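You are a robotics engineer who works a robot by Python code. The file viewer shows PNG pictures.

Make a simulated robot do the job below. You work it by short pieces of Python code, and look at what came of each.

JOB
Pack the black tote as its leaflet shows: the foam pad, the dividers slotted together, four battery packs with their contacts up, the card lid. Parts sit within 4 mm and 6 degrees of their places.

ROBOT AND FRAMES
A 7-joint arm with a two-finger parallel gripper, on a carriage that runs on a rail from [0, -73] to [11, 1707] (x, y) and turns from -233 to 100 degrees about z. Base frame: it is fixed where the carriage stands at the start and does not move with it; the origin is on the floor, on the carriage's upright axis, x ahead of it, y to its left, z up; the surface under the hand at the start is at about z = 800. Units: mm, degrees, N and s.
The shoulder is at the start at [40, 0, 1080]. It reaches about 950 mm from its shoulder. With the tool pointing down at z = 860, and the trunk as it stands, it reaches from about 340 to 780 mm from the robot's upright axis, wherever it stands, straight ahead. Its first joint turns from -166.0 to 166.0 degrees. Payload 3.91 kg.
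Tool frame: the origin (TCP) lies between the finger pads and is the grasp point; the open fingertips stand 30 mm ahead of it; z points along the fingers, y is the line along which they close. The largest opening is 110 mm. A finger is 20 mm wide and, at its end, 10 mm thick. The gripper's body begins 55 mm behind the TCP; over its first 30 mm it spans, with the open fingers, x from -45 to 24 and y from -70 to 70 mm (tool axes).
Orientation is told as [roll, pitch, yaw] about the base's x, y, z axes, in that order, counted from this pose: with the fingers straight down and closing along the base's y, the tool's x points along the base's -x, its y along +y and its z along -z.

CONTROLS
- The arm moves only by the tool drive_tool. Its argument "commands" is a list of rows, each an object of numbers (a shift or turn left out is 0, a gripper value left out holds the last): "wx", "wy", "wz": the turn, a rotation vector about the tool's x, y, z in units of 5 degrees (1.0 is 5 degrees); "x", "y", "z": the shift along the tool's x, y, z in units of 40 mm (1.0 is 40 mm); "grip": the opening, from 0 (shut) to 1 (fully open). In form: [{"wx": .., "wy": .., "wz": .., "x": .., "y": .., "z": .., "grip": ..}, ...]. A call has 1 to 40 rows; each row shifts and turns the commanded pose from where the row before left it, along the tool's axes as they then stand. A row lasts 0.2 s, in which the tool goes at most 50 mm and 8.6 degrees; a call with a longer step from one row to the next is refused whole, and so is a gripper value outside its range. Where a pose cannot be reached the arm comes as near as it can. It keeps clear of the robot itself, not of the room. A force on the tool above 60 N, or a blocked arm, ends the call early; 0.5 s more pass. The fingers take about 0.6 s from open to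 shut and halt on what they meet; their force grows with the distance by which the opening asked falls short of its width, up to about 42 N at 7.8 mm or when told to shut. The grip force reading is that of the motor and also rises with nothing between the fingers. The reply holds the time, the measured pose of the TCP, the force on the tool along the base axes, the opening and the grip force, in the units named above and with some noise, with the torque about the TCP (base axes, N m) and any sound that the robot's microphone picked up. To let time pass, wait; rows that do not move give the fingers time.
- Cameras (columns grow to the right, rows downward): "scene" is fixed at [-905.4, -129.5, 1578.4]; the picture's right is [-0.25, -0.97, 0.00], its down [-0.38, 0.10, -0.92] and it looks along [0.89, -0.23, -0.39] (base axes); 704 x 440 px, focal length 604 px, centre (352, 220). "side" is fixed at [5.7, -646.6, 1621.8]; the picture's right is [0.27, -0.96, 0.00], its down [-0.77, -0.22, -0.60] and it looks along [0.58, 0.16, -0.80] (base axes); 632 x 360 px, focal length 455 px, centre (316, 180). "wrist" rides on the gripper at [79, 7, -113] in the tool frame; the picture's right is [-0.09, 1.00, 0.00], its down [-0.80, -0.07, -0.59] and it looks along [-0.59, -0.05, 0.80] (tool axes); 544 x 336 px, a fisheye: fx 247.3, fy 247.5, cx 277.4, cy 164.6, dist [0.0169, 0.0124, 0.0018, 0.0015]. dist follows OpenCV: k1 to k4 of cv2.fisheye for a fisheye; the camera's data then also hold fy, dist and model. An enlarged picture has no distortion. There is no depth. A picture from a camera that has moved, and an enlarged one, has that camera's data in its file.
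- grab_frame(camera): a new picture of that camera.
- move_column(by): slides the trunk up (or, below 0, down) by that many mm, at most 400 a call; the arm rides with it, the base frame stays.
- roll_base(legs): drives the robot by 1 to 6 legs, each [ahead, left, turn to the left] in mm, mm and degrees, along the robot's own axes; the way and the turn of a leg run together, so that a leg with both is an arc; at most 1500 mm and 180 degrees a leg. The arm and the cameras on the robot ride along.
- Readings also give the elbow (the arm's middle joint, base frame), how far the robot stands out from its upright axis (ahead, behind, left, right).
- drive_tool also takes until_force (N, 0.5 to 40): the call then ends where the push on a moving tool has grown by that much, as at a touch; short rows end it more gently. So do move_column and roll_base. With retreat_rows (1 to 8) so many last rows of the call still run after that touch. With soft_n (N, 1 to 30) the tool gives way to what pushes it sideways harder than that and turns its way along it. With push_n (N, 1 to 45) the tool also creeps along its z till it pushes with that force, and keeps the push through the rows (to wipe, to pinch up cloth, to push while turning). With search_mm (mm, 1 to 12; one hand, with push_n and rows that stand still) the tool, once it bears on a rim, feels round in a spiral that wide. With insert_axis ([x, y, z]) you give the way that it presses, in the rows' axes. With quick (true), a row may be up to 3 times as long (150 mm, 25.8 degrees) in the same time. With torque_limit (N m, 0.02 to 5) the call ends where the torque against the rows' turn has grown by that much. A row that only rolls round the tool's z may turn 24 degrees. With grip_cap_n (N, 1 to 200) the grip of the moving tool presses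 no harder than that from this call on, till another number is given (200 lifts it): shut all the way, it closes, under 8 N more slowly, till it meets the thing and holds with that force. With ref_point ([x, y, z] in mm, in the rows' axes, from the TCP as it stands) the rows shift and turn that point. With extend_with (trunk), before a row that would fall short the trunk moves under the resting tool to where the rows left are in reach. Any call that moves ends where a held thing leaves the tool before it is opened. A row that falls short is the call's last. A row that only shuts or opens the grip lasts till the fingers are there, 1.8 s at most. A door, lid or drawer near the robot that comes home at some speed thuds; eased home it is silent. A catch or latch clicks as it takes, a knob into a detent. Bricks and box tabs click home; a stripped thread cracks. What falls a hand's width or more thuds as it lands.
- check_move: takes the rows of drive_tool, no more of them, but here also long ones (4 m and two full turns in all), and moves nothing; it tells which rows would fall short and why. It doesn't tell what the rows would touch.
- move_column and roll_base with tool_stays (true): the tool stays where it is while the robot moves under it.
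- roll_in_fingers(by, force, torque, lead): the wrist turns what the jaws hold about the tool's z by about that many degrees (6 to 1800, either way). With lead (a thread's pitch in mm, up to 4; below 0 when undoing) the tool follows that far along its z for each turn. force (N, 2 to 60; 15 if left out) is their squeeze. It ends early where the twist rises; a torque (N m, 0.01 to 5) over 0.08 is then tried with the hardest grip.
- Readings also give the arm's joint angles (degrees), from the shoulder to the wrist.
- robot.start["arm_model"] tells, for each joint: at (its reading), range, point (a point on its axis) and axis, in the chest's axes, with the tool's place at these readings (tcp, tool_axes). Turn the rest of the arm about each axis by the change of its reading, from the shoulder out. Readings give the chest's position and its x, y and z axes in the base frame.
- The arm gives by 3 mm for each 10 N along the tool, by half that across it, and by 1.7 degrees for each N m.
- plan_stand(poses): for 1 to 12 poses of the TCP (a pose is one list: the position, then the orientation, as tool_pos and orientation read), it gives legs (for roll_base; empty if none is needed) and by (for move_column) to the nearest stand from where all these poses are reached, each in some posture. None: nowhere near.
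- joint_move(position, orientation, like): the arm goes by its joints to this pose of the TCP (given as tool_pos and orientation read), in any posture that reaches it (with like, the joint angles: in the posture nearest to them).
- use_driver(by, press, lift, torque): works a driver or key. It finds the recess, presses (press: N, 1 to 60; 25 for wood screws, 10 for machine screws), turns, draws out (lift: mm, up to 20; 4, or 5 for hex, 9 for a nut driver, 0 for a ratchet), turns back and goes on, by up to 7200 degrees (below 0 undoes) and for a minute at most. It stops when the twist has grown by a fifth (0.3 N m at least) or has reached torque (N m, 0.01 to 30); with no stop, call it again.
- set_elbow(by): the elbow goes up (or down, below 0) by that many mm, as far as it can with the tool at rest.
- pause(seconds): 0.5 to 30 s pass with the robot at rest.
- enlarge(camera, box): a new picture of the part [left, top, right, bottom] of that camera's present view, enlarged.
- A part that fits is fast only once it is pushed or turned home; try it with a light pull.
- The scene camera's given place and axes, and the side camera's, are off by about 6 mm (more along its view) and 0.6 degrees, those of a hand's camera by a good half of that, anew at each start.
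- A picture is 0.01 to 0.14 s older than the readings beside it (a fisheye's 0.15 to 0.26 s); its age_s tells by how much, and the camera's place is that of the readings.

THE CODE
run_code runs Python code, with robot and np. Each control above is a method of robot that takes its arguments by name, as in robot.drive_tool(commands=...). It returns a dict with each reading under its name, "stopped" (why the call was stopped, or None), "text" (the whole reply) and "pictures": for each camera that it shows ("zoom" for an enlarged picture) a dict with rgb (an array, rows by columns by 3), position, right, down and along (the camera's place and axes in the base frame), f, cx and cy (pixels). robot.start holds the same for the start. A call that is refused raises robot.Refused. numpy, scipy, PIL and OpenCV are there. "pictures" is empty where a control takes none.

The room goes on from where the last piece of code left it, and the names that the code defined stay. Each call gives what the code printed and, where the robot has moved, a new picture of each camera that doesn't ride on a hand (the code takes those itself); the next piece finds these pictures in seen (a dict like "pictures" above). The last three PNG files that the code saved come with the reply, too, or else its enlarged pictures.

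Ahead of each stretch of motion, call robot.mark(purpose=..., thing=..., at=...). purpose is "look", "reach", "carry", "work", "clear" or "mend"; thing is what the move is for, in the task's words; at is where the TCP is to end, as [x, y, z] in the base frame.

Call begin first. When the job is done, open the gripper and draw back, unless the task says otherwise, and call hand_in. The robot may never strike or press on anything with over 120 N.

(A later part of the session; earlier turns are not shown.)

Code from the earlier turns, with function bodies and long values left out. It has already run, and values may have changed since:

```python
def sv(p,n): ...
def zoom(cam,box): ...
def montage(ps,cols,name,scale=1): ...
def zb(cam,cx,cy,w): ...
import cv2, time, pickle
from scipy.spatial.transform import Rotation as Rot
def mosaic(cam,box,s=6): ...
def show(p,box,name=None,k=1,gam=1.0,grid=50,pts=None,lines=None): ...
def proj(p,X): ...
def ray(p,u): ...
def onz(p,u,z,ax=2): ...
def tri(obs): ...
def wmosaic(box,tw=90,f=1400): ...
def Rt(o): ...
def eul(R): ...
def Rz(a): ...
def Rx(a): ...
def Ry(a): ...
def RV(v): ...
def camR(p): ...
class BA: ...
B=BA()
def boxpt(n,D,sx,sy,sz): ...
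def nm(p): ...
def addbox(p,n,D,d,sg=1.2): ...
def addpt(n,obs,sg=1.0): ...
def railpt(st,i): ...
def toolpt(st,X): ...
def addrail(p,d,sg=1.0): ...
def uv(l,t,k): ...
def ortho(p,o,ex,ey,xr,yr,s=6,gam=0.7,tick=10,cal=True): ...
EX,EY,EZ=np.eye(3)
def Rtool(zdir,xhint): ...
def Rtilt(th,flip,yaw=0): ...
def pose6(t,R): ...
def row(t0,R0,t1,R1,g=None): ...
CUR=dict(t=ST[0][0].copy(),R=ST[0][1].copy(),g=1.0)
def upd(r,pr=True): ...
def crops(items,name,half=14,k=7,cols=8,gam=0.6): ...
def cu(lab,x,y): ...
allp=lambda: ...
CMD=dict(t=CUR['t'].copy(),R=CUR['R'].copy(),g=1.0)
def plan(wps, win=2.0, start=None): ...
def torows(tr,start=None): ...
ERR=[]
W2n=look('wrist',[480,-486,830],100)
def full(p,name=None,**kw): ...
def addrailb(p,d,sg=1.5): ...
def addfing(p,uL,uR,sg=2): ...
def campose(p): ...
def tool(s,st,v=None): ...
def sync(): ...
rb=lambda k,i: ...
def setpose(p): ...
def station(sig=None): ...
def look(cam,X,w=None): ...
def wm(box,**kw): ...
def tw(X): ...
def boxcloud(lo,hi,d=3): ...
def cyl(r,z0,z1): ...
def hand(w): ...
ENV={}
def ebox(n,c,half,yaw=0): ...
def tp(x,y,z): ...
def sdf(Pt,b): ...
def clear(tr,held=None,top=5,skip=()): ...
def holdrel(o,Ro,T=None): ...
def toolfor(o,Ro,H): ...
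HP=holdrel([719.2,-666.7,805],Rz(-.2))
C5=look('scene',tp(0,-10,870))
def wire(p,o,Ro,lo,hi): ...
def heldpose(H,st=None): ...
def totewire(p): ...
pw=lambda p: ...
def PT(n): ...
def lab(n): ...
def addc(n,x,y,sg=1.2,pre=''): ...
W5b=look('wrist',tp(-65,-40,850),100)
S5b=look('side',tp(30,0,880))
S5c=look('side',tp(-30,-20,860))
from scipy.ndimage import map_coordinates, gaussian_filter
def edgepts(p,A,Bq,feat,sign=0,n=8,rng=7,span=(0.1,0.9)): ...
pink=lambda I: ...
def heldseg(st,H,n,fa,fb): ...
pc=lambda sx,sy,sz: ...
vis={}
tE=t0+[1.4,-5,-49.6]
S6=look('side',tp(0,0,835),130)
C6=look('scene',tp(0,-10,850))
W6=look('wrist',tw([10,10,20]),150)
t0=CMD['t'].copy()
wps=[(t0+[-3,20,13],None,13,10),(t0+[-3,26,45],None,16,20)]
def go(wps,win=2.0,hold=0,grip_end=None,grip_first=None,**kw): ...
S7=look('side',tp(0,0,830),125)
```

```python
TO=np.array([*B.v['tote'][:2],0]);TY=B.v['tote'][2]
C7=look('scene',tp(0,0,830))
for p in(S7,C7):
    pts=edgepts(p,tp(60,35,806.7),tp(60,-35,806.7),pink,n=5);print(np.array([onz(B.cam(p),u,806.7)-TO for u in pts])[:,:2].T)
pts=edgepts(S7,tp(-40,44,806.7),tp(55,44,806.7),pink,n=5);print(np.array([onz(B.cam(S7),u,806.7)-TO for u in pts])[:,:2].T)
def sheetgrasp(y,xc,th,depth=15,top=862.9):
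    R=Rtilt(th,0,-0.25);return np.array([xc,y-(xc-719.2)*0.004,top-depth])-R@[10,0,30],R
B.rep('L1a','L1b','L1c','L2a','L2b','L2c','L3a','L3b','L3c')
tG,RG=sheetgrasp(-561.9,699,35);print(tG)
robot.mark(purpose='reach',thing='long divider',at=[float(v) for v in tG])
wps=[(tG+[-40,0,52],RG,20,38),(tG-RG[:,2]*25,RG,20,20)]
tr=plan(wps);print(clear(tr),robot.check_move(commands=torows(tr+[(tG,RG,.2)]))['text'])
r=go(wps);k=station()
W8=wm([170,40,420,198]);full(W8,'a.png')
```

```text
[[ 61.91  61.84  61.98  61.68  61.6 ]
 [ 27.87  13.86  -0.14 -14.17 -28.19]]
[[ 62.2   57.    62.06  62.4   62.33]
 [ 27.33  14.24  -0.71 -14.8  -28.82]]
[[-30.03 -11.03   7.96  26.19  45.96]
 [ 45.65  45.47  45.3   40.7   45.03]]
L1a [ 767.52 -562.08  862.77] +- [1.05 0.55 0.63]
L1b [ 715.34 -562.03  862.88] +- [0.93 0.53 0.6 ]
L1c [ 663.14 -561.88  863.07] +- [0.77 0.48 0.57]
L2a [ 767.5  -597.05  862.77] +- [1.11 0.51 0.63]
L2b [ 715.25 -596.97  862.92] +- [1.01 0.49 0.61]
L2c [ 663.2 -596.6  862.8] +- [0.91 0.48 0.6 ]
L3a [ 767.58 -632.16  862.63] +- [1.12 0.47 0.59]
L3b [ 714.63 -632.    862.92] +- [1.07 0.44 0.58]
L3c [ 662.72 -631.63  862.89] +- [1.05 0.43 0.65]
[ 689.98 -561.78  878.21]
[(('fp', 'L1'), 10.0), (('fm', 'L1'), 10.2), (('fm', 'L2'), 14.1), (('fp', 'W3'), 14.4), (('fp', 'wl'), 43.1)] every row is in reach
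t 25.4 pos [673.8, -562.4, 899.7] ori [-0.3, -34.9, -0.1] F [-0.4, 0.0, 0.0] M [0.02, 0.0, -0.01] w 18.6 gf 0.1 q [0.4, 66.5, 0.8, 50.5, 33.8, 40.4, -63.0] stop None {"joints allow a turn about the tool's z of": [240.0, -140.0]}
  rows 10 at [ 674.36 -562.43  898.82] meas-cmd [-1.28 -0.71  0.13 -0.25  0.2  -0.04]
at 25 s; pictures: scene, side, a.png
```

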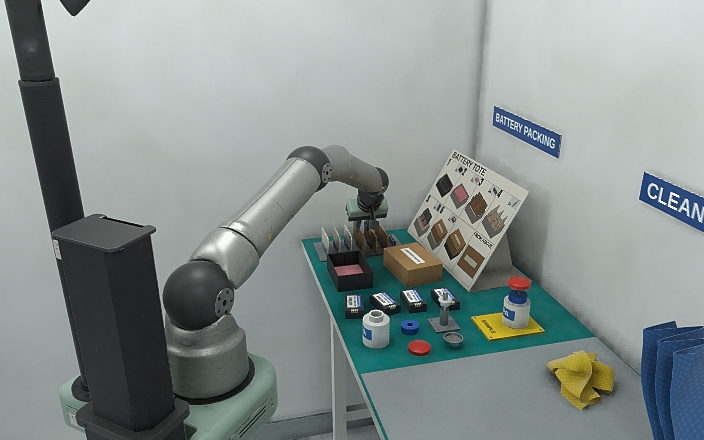

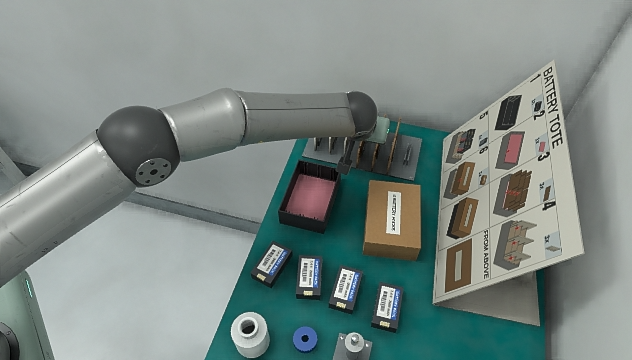

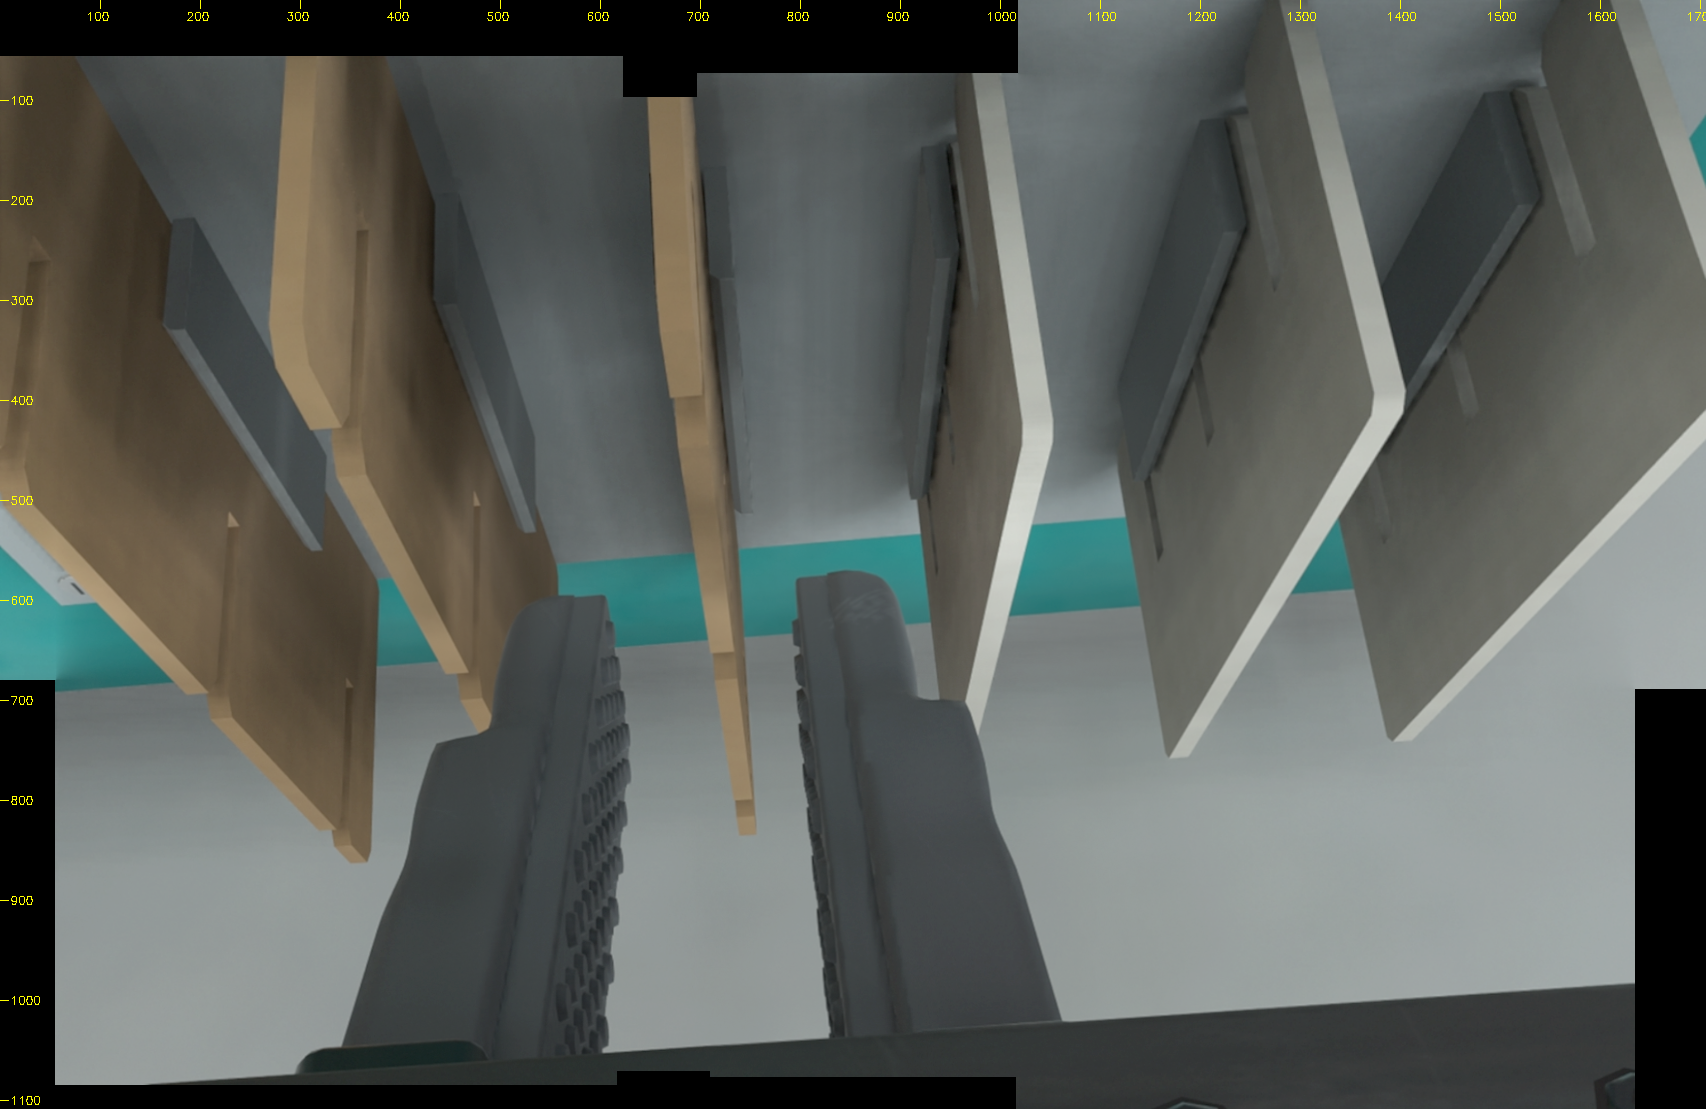

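```python
for n,u in {'L1f':(748,835),'L1a':(744,800),'L1b':(722,653),'L1c':(686,396),'L2c':(326,429),'L2b':(456,673),'L3b':(198,693),'L3a':(326,830),'L3f':(358,862),'w2f':(1179,757),'w1f':(1402,741)}.items(): addpt(n,[(W8,u)],1.2)
addfing(W8,(605,595),(796,578))
LOOSE=[.7,.7,.7,.17,.17,.17]
for k_ in(2,3,4,8): B.pr['st%d'%k_]=(np.zeros(6),np.array(LOOSE))
B.extra['s34']=lambda v:(v['st3']-v['st4'])/np.array([.3,.3,.3,.07,.07,.07])
C8=look('scene',tw([22,0,-20]))
crops([('r%d'%i,C8,railpt(k,i)(B.v)) for i in range(4)],'a.png',half=16,k=8,cols=4)
t_=time.time();B.solve();print(time.time()-t_);B.rep('wrist','st2','st3','st5','st8','zt','tote','toteD','L1a','L1b','L1c','L2b','L3b','w1f','w2f','w3f')
for n,u in{'W3':(1038,432),'W2':(1388,404)}.items(): print(n,onz(B.cam(W8),u,862))
montage([ortho(W8,[0,B.v['w2f'][1]-1.5+764*0.005,0],EX-0.005*EY,EZ,(665,775),(875,795),s=6),ortho(W8,[0,B.v['L3b'][1]+1.5+715*0.005,0],EX-0.005*EY,EZ,(645,795),(875,795),s=6)],2,'b.png')
```

```text
cost 85.66870791084517 n 807
  big ('side0_0', 'tote', 'nl') [-0.26  2.82]
  big f3 [ 1.56 -3.32]
25.45273995399475
wrist [ 0.6   1.59  6.37 -0.23 -0.07  0.25  0.07] +- [0.33 0.47 0.65 0.1  0.07 0.07 0.16]
st2 [-0.31  0.57 -0.23  0.32  0.29  0.2 ] +- [0.43 0.37 0.39 0.07 0.08 0.08]
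st3 [-0.16 -0.14 -0.32 -0.11 -0.02 -0.06] +- [0.42 0.39 0.4  0.08 0.09 0.08]
st5 [ 1.07 -0.24  0.5   0.14 -0.17 -0.16] +- [0.48 0.45 0.48 0.1  0.09 0.09]
st8 [-0.13 -0.39  1.61 -0.19  0.03  0.22] +- [0.47 0.4  0.45 0.1  0.11 0.11]
zt [799.34] +- [0.66]
tote [ 539.79 -485.5    -0.3 ] +- [0.71 0.48 0.1 ]
toteD [140.98  96.94  47.42] +- [0.44 0.26 0.27]
L1a [ 767.98 -561.75  862.34] +- [1.   0.55 0.68]
L1b [ 715.61 -561.7   862.37] +- [0.86 0.52 0.64]
L1c [ 663.33 -561.47  862.43] +- [0.76 0.49 0.63]
L2b [ 715.52 -596.68  862.31] +- [0.85 0.51 0.63]
L3b [ 715.95 -631.62  862.  ] +- [0.83 0.51 0.61]
w1f [ 764.5  -456.86  862.19] +- [1.   0.63 0.7 ]
w2f [ 764.7  -491.78  861.98] +- [0.99 0.62 0.69]
w3f [ 764.09 -527.04  862.22] +- [1.02 0.62 0.7 ]
W3 [ 674.47 -526.94  862.  ]
W2 [ 674.98 -492.36  862.  ]
at 25 s; pictures: a.png, b.png
```

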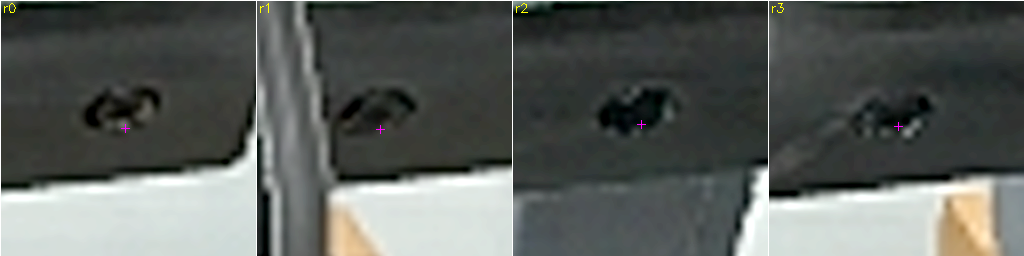

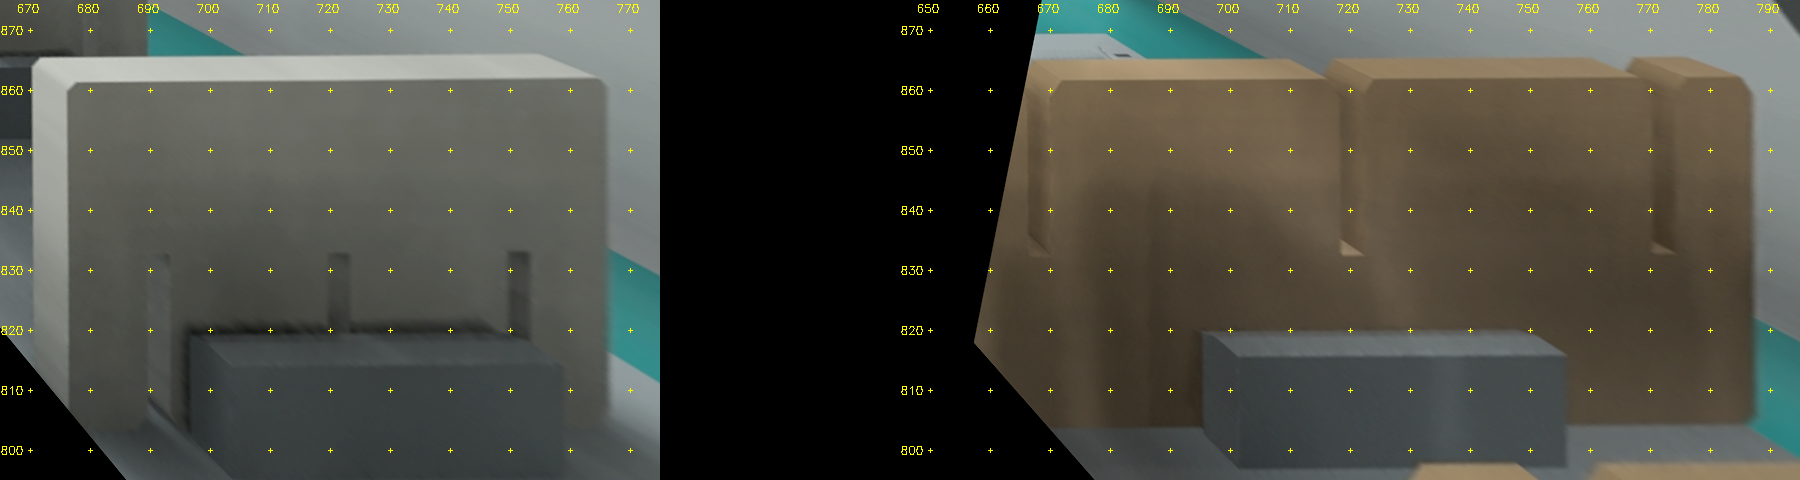

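```python
addrail(C8,{0:cu('r0',122,108),1:cu('r1',378,109),2:cu('r2',637,109),3:cu('r3',894,113)},1.2)
def true_now(st=None):
    d=B.v['st%d'%(CUR['st'] if st is None else st)];return CMD['t']+d[:3],RV(d[3:])@CMD['R']
def cmdfor(t,R,st):
    d=B.v['st%d'%st];return np.array(t)-d[:3],RV(d[3:]).T@R
tG,RG=cmdfor(*sheetgrasp(-561.7,699,35,top=862.3),8)
r=go([(tG,RG,20,13)],hold=1,grip_end=0,grip_cap_n=200)
HL=holdrel([719.8,-561.7,804.3],Rz(-.25),true_now(8));print(HL[0])
k=station(LOOSE);B.v['st%d'%k]=B.v['st8'].copy()
W9=look('wrist',tw([25,0,20]),150);full(W9,'b.png',k=1.5,lines=wire(W9,*heldpose(HL),[-67,-1.5,0],[67,1.5,58]))
if r['gripper_width']>0.5:
    tE,RE=toolfor(tp(0,30,806.5),Rz(TY),HL);tE=tE-[0.3,-0.2,0.8]
    robot.mark(purpose='carry',thing='long divider',at=[float(v) for v in tE])
    t0=CMD['t'].copy()
    wps=[(t0+[0,0,26],None,None,14),(t0+[-5,0,74],None,None,28),(tE+[0,0,70],RE,None,35),(tE+[0,0,46],RE,None,14)]
    ENV.pop('L1');lc=boxcloud([-67,-1.5,0],[67,1.5,58])@HL[1].T+HL[0];print(clear(plan(wps),(lc,3)))
    r=go(wps);k=station(LOOSE)
    S10=look('side',tp(0,20,860),120);C10=look('scene',tp(0,20,870));W10=wm([150,0,350,198])
    lw=lambda p:wire(p,*heldpose(HL),[-67,-1.5,0],[67,1.5,58])
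    montage([full(p,k=2) for p in(S10,C10)],1,'a.png');full(W10,'c.png')
```

```text
t 26.9 pos [689.1, -562.4, 877.4] ori [0.3, -34.9, -0.9] F [0.0, -0.2, 0.2] M [0.01, 0.02, 0.03] w 2.1 gf 42.0 q [-0.6, 71.3, 0.3, 44.3, 33.4, 41.4, -60.7] stop None {'mean force': [-0.08, -0.24, -0.19], "joints allow a turn about the tool's z of": [240.0, -130.0]}
  rows 6 at [ 688.97 -562.65  877.11] meas-cmd [-1.14 -1.47  1.1   0.04  0.12 -0.28]
[17.63  0.01 77.15]
[(('held', 'wn'), 3.7), (('held', 'wf'), 3.7), (('held', 'table'), 6.4), (('held', 'W2'), 13.7), (('held', 'W3'), 14.3)]
t 29.8 pos [508.7, -455.4, 924.7] ori [0.1, -35.0, -0.4] F [-0.6, -0.3, 0.5] M [0.01, -0.02, 0.05] w 2.1 gf 41.3 q [19.0, 39.4, 20.2, 105.5, 45.9, 17.0, -88.7] stop None {"joints allow a turn about the tool's z of": [280.0, -180.0]}
  rows 13 at [ 509.29 -454.99  925.04] meas-cmd [-0.69  0.6   0.03  0.2   0.02 -0.03]
at 30 s; pictures: scene, side, b.png, a.png, c.png
```

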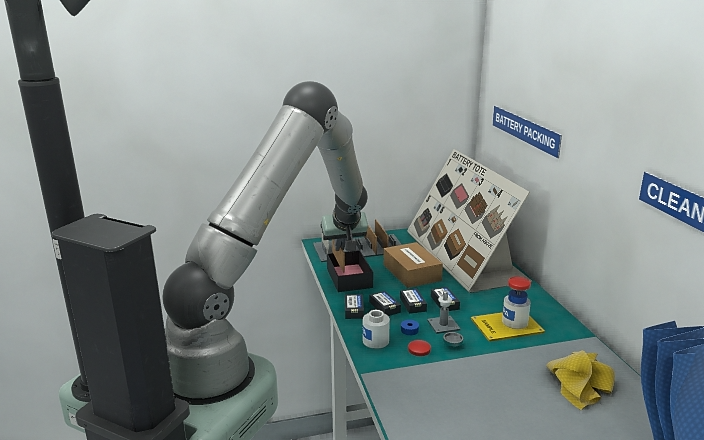

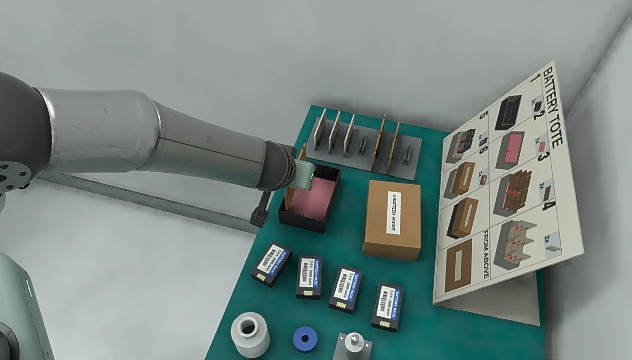

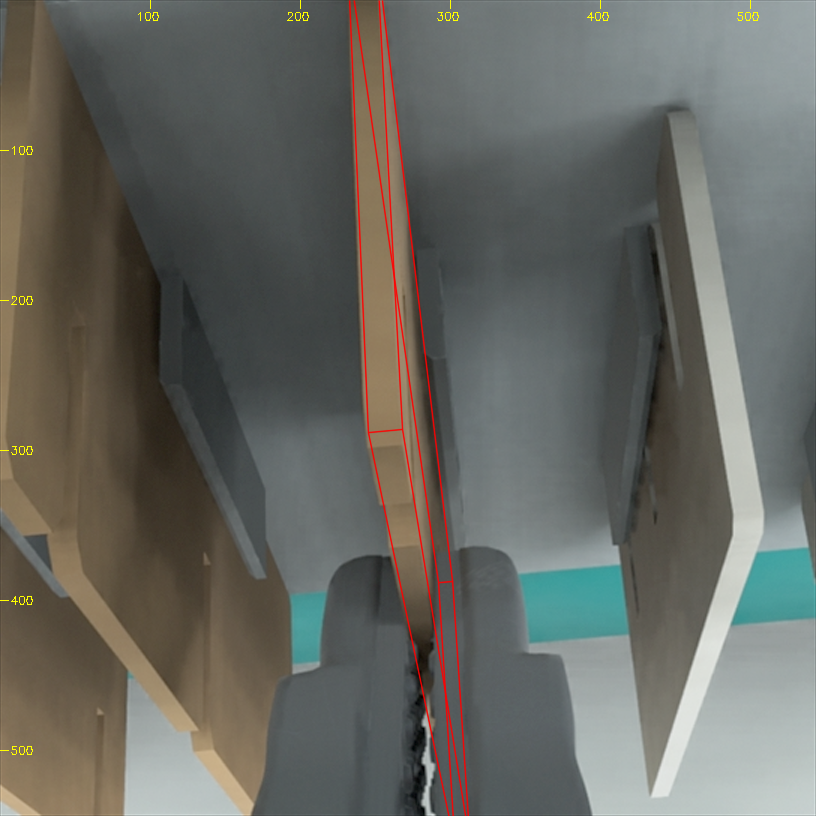

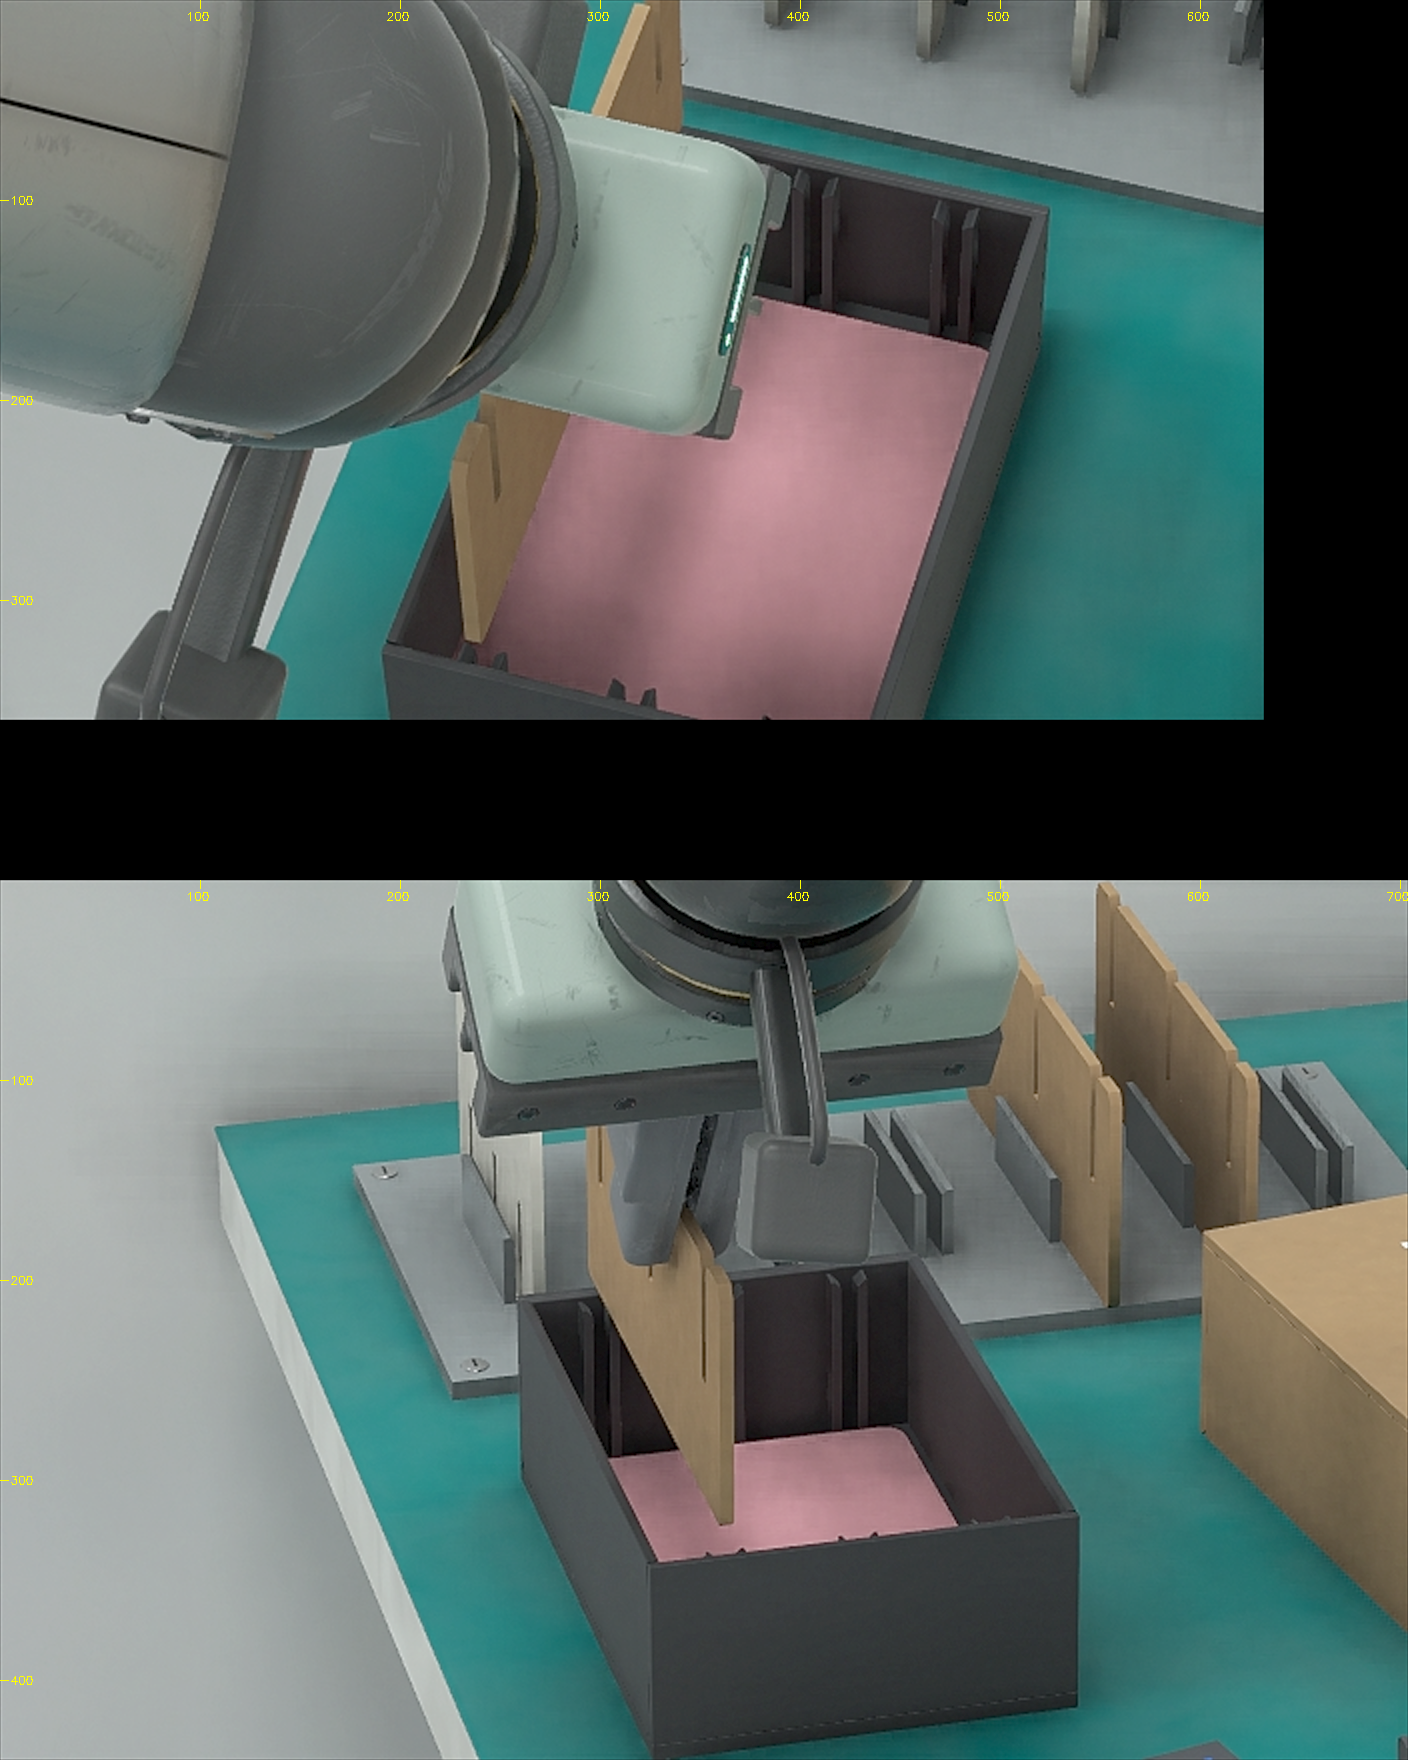

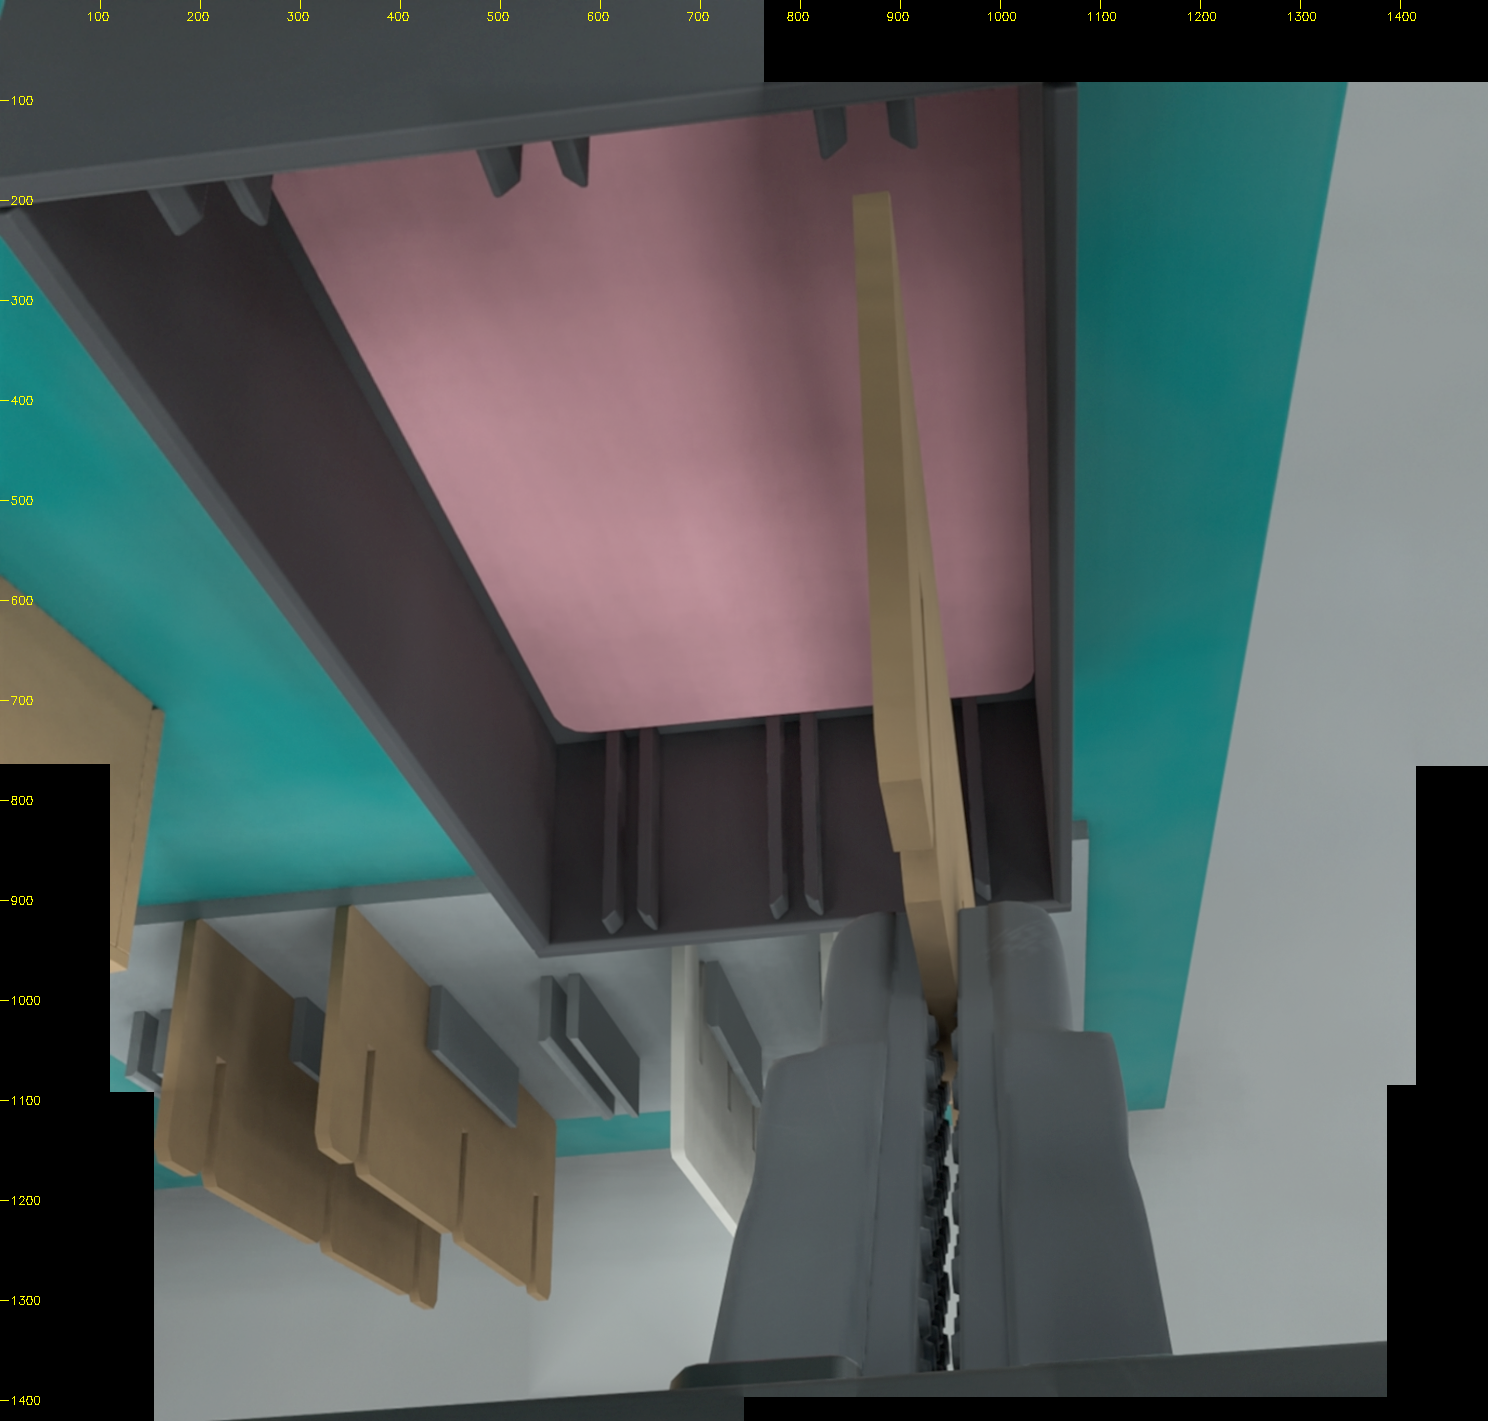

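```python
def local(free,sts,thr=3):
    o,e,pr=B.obs,B.extra,B.pr
    B.obs={k:v for k,v in o.items() if v[0].get('st') in sts};B.extra={};B.pr={n:pr[n] for n in free}
    try: B.solve(free,thr)
    finally: B.obs,B.extra,B.pr=o,e,pr
    B.rep(*free)
def tl(X): return Rz(-TY)@(np.array(X)-TO)
def T3(*obs):
    X,e=tri([(B.cam(p),u) for p,u in obs]);return np.r_[tl(X),max(e)]
addbox(W10,'tote','toteD',{'fl':(1071,911),'fr':(539,958)},1.2)
for n,u in{'tab':(1164,1108),'L2f':(542,1300),'L3f':(427,1309),'L2c':(343,1163),'L3c':(191,1176)}.items(): addpt(n,[(W10,u)],1.5)
addbox(W10,'lid','lidD',{'flb':(164,711),'fl':(127,970)},2)
addrail(C10,{3:(264,116.7),2:(312.5,112),1:(429.7,100),0:(477.3,95)},1.2)
W10b=look('wrist',tp(-70,48,847));W10c=look('wrist',tp(-70,-48,847));S10b=look('side',tp(50,30,880))
crops([('tote.nl',W10b,PT(('tote','nl'))),('tote.nr',W10c,PT(('tote','nr')))]+[('%s%d'%(p['cam'],i),p,heldpose(HL)[0]+heldpose(HL)[1]@X) for i,(p,X) in enumerate([(S10,[-66,0,0]),(C10,[-66,0,0]),(S10,[-56.5,0,58]),(C10,[-56.5,0,58]),(S10b,[48.3,0,58]),(S10b,[65,0,58]),(C10,[66,1.5,0])])],'a.png',half=20,k=7,cols=5)
local(['st10'],[10])
print('near bottom',T3((W10,(871,193)),(S10,(237,320.5)),(C10,(363.5,322.3))))
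print('c',T3((W10,(913,850)),(S10,(239.5,211)),(C10,(359,192.5))))
print('rib L',T3((W10,(913,148)),(S10,(232.5,322.5)),(C10,(354,336))),'rib R',T3((W10,(825,159)),(S10,(252.5,326.5)),(C10,(371,334))))
for X in([-66,0,0],[66,0,0],[-56.5,0,58]): print(tl(heldpose(HL)[0]+heldpose(HL)[1]@X))
```

```text
cost 12.77453611900584 n 32
  big ('wrist10_22', 'L2c') [3.16 0.17]
st10 [ 0.96  0.45  0.73  0.05 -0.19  0.13] +- [0.34 0.18 0.23 0.07 0.06 0.05]
near bottom [-67.02  30.81 853.36   0.67]
c [-57.35  30.2  911.41   0.53]
rib L [-64.    34.37 845.39   0.1 ] rib R [-63.52  26.53 845.04   0.19]
[-65.11  30.59 852.23]
[ 66.89  30.91 852.66]
[-55.79  30.57 910.26]
at 30 s; pictures: a.png
```

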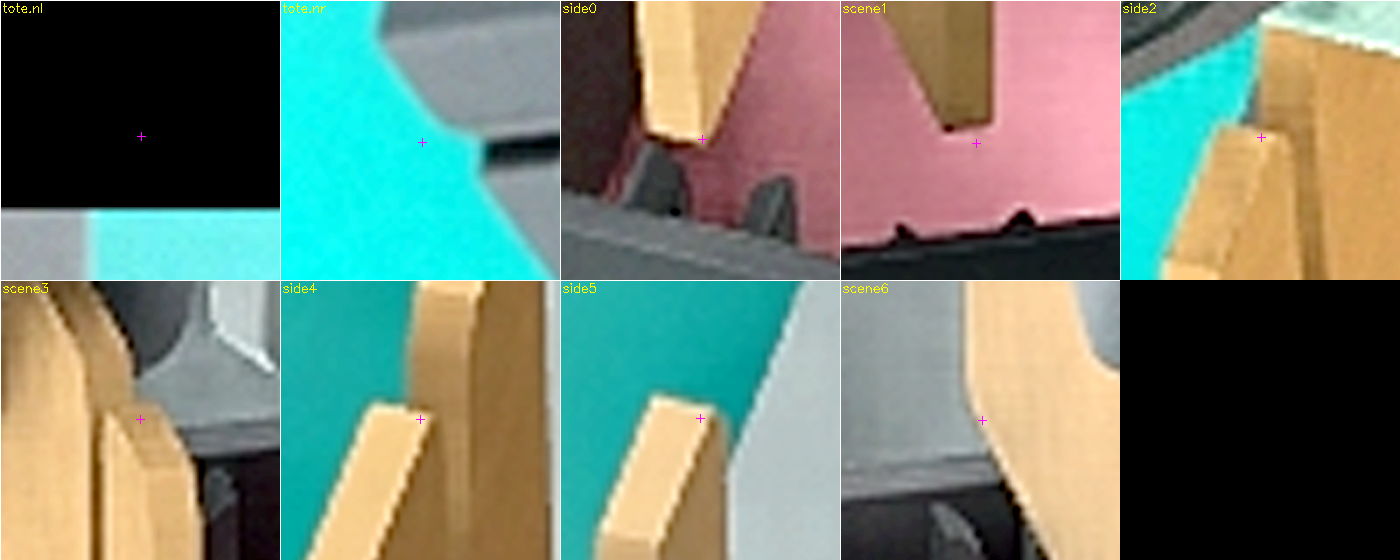

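```python
addc(('tote','nr'),378,41,1.5)
B.par('rib',[63.5,30,4,45.7])
def ribpt(sx,j,s):
    def fn(v):
        a=v['rib'];return np.r_[v['tote'][:2],v['zt'][0]]+Rz(v['tote'][2])@np.array([sx*a[0],j*a[1]+s*a[2],a[3]])
    return fn
RIBS=[(-1,-1),(-1,1),(0,-1),(0,1),(1,-1),(1,1)]
def addribs(p,us,sx=-1,sg=1.5):
    for (j,s),u in zip(RIBS,us):
        if u is not None: B.obs[(nm(p),'rib',sx,j,s)]=(p,ribpt(sx,j,s),np.array(u,float),sg)
addribs(W10,[(177,236),(266,225),(496,198),(587,187),(823,160),(917,149)])
addribs(W2n,[(119.5,186.5),(155,182),(246.5,174),(282,170),(374.5,161),(410.5,157.5)],sg=1)
B.par('hl1',np.zeros(6),[.4,.3,.3,.3,.15,.3]);B.par('LD',[56.5,48.2,66,58],[.3,.3,2,.5])
def heldpt(st,H,n,f):
    g=heldseg(st,H,n,f,f);return lambda v:g(v)[0]
Lc=lambda v:[-v['LD'][0],0,v['LD'][3]];La=lambda v:[v['LD'][1],0,v['LD'][3]];Ln=lambda v:[-v['LD'][2],0,0]
for key,p,f,u in[('c',W10,Lc,(913,850)),('n',W10,Ln,(871,193)),('n',S10,Ln,cu('side0',674,139)),('n',C10,Ln,cu('scene1',968,127)),('c',S10,Lc,cu('side2',1251,130)),('c',C10,Lc,cu('scene3',130,405)),('a',S10b,La,cu('side4',404,407))]:
    B.obs[(nm(p),'L',key)]=(p,heldpt(10,HL,'hl1',f),np.array(u,float),1.0)
B.solve();B.rep('st8','st10','hl1','LD','rib','zt','tote','toteD','L1b','L2b','L3b')
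TO=np.array([*B.v['tote'][:2],0]);TY=B.v['tote'][2]
for X in([-67,0,0],[67,0,0],[-67,0,58],[67,0,58]): print(tl(heldpt(10,HL,'hl1',lambda v:X)(B.v)))
```

```text
cost 123.63375988731474 n 907
  big ('side0_0', 'tote', 'nl') [-0.39  3.89]
  big ('side0_0', 'tote', 'nr') [-0.18  3.03]
  big f3 [ 1.76 -4.86]
  big f4 [-0.74 -2.69]
  big ('scene3_12', 'L3b') [-2.62 -0.25]
  big ('wrist10_22', 'L2c') [2.8  0.03]
  big ('side10_25', 'L', 'n') [ 2.65 -2.26]
st8 [-0.07 -0.22  1.45 -0.33 -0.    0.1 ] +- [0.45 0.36 0.4  0.1  0.09 0.09]
st10 [ 0.8   0.44  0.73  0.07 -0.09  0.12] +- [0.38 0.35 0.37 0.08 0.08 0.07]
hl1 [-0.35 -0.07  0.16  0.03  0.08  0.03] +- [0.36 0.19 0.28 0.11 0.14 0.16]
LD [56.47 47.97 66.09 58.23] +- [0.27 0.29 0.45 0.35]
rib [62.98 29.98  4.22 45.02] +- [0.32 0.12 0.05 0.42]
zt [798.62] +- [0.59]
tote [ 540.28 -485.48   -0.25] +- [0.62 0.43 0.09]
toteD [141.32  96.91  47.21] +- [0.38 0.24 0.25]
L1b [ 716.23 -561.68  861.84] +- [0.79 0.49 0.6 ]
L2b [ 716.18 -596.69  861.82] +- [0.78 0.49 0.59]
L3b [ 716.59 -631.68  861.58] +- [0.76 0.5  0.57]
[-67.12  30.15 852.61]
[ 66.88  30.38 852.57]
[-67.1   30.06 910.61]
[ 66.9   30.29 910.57]
at 30 s; pictures: none, as the robot has not moved
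```

```python
t0=CMD['t'].copy();tL1=t0.copy()
r=go([(t0+[0.2,-0.2,-4],None,None,4),(t0+[0.2,-0.2,-46.5],None,None,5)],win=1.5,hold=2,until_force=7)
k=station(LOOSE)
S11=look('side',tp(0,20,840),120);C11=look('scene',tp(0,20,850));W11=look('wrist',tw([30,0,10]),170)
montage([full(p) for p in(S11,C11,W11)],2,'a.png')
```

```text
t 32.6 pos [509.8, -456.1, 879.7] ori [0.1, -35.0, -0.4] F [0.9, 0.3, -0.7] M [0.03, -0.01, 0.03] w 2.1 gf 42.1 q [21.6, 45.6, 23.8, 105.1, 49.0, 12.0, -95.4] stop None {'mean force': [-0.05, 0.68, 0.11], "joints allow a turn about the tool's z of": [290.0, -180.0]}
  rows 13 at [ 509.8  -456.43  879.71] meas-cmd [-0.37 -0.64  1.2   0.17 -0.13 -0.01]
at 33 s; pictures: scene, side, a.png
```

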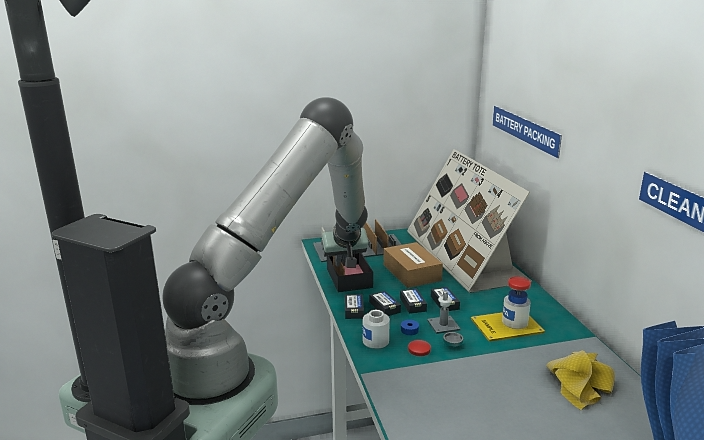

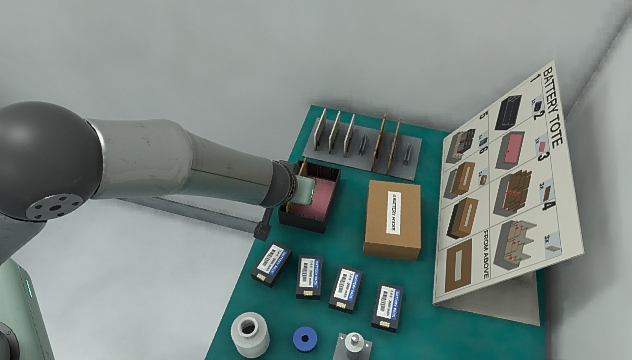

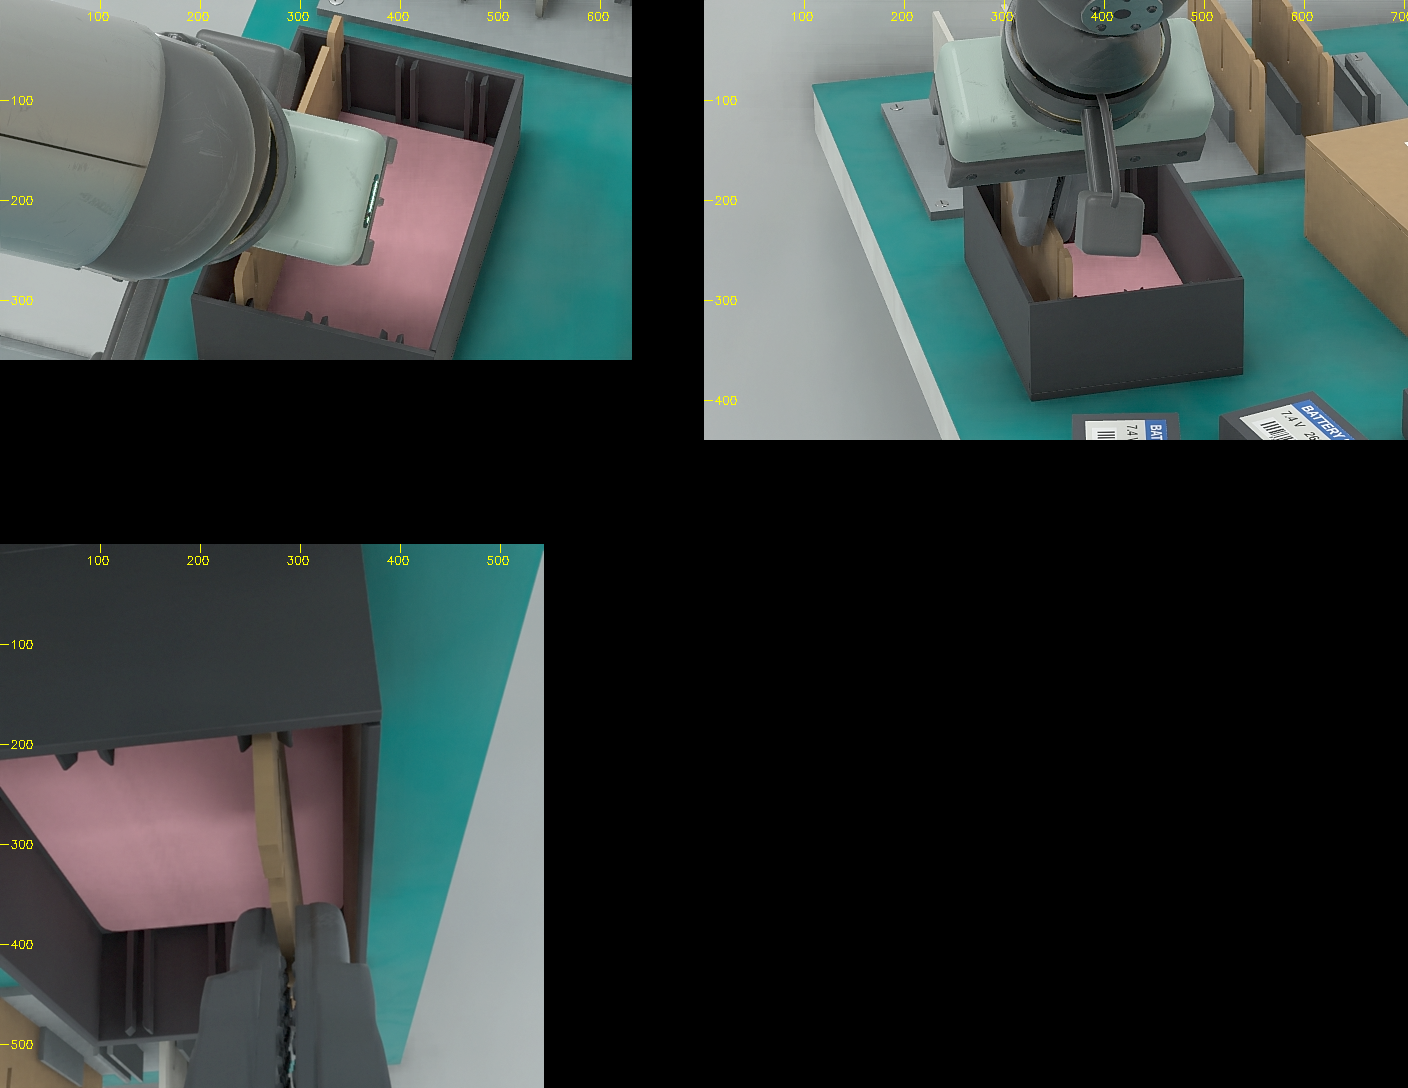

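```python
r=go([(CMD['t']+[0,0,-1.6],None,None,1)],win=1,hold=3,until_force=8)
```

```text
t 34.0 pos [509.0, -456.3, 879.6] ori [0.1, -35.0, -0.4] F [-0.1, 0.5, 1.7] M [0.04, 0.01, 0.02] w 2.1 gf 42.4 q [21.7, 45.8, 23.9, 105.0, 49.0, 11.9, -95.5] stop None {'mean force': [0.36, 0.94, 2.06], "joints allow a turn about the tool's z of": [290.0, -180.0]}
  rows 6 at [ 509.29 -456.82  879.36] meas-cmd [-0.88 -1.03  2.45  0.19  0.   -0.01]
at 34 s; pictures: scene, side
```

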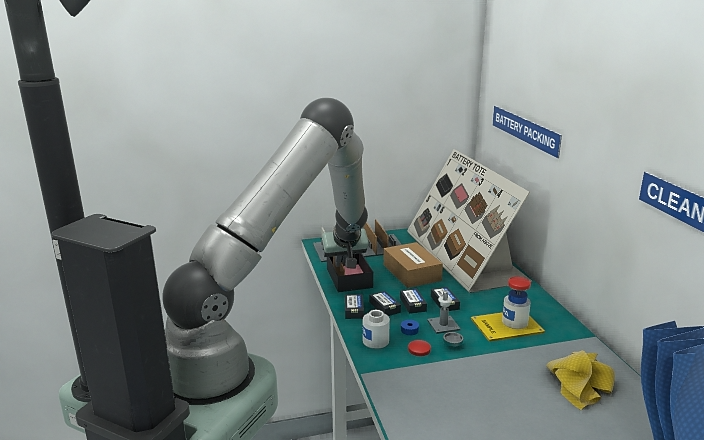

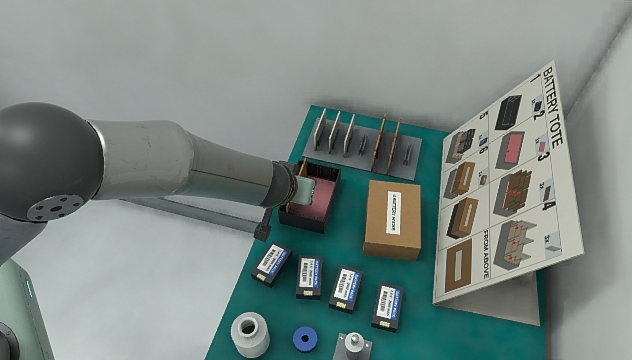

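```python
ebox('TL1',tp(0,30,834.5),[67,1.5,29],TY)
t0=CMD['t'].copy()
tG,RG=sheetgrasp(-596.7,701.5,42,top=861.8);tG=tG-[-0.1,-0.2,0.9];RG=Rx(0.25)@RG
def mk(p,th,at): robot.mark(purpose=p,thing=th,at=[round(float(v),1) for v in at])
mk('clear','long divider',t0+[0,0,30])
r=go([],grip_first=13)
mk('reach','long divider',tG)
wps=[(t0+[0,0,34],None,18,18),(tG+[-22,0,42],RG,20,36),(tG,RG,20,15)]
print(clear(plan(wps)))
r=go(wps,hold=1);k=station(LOOSE)
W12=wm([170,70,420,198])
crops([(n,W12,PT(n)) for n in('L2c','L3c','L3b','L3a','L3f','w3f','w2f','w1f','scr5','lfbl')],'a.png',half=24,k=6,cols=5)
```

```text
t 34.6 pos [508.1, -457.2, 877.8] ori [0.4, -34.9, -0.5] F [0.0, 1.7, 1.7] M [0.05, 0.02, 0.02] w 12.8 gf 0.6 q [21.8, 45.8, 24.0, 105.1, 49.0, 11.9, -95.6] stop None {'mean force': [-0.09, 1.0, 1.95], "joints allow a turn about the tool's z of": [290.0, -180.0]}
  rows 1 at [ 508.31 -456.57  877.64] meas-cmd [-1.86 -0.78  0.73  0.33 -0.03  0.08]
[(('fp', 'wl'), 3.2), (('fp', 'TL1'), 4.9), (('fm', 'TL1'), 5.8), (('fm', 'L3'), 7.9), (('fm', 'L2'), 8.1)]
t 37.6 pos [687.5, -598.0, 874.9] ori [0.4, -41.9, -0.6] F [0.6, 0.1, 0.6] M [-0.01, 0.03, 0.0] w 18.8 gf 0.0 q [4.5, 75.7, 6.1, 38.3, 36.5, 40.8, -68.1] stop None {"joints allow a turn about the tool's z of": [250.0, -110.0]}
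  rows 14 at [ 687.73 -598.15  874.4 ] meas-cmd [-1.22 -1.77 -0.49  0.14  0.02 -0.09]
at 38 s; pictures: scene, side, a.png
```

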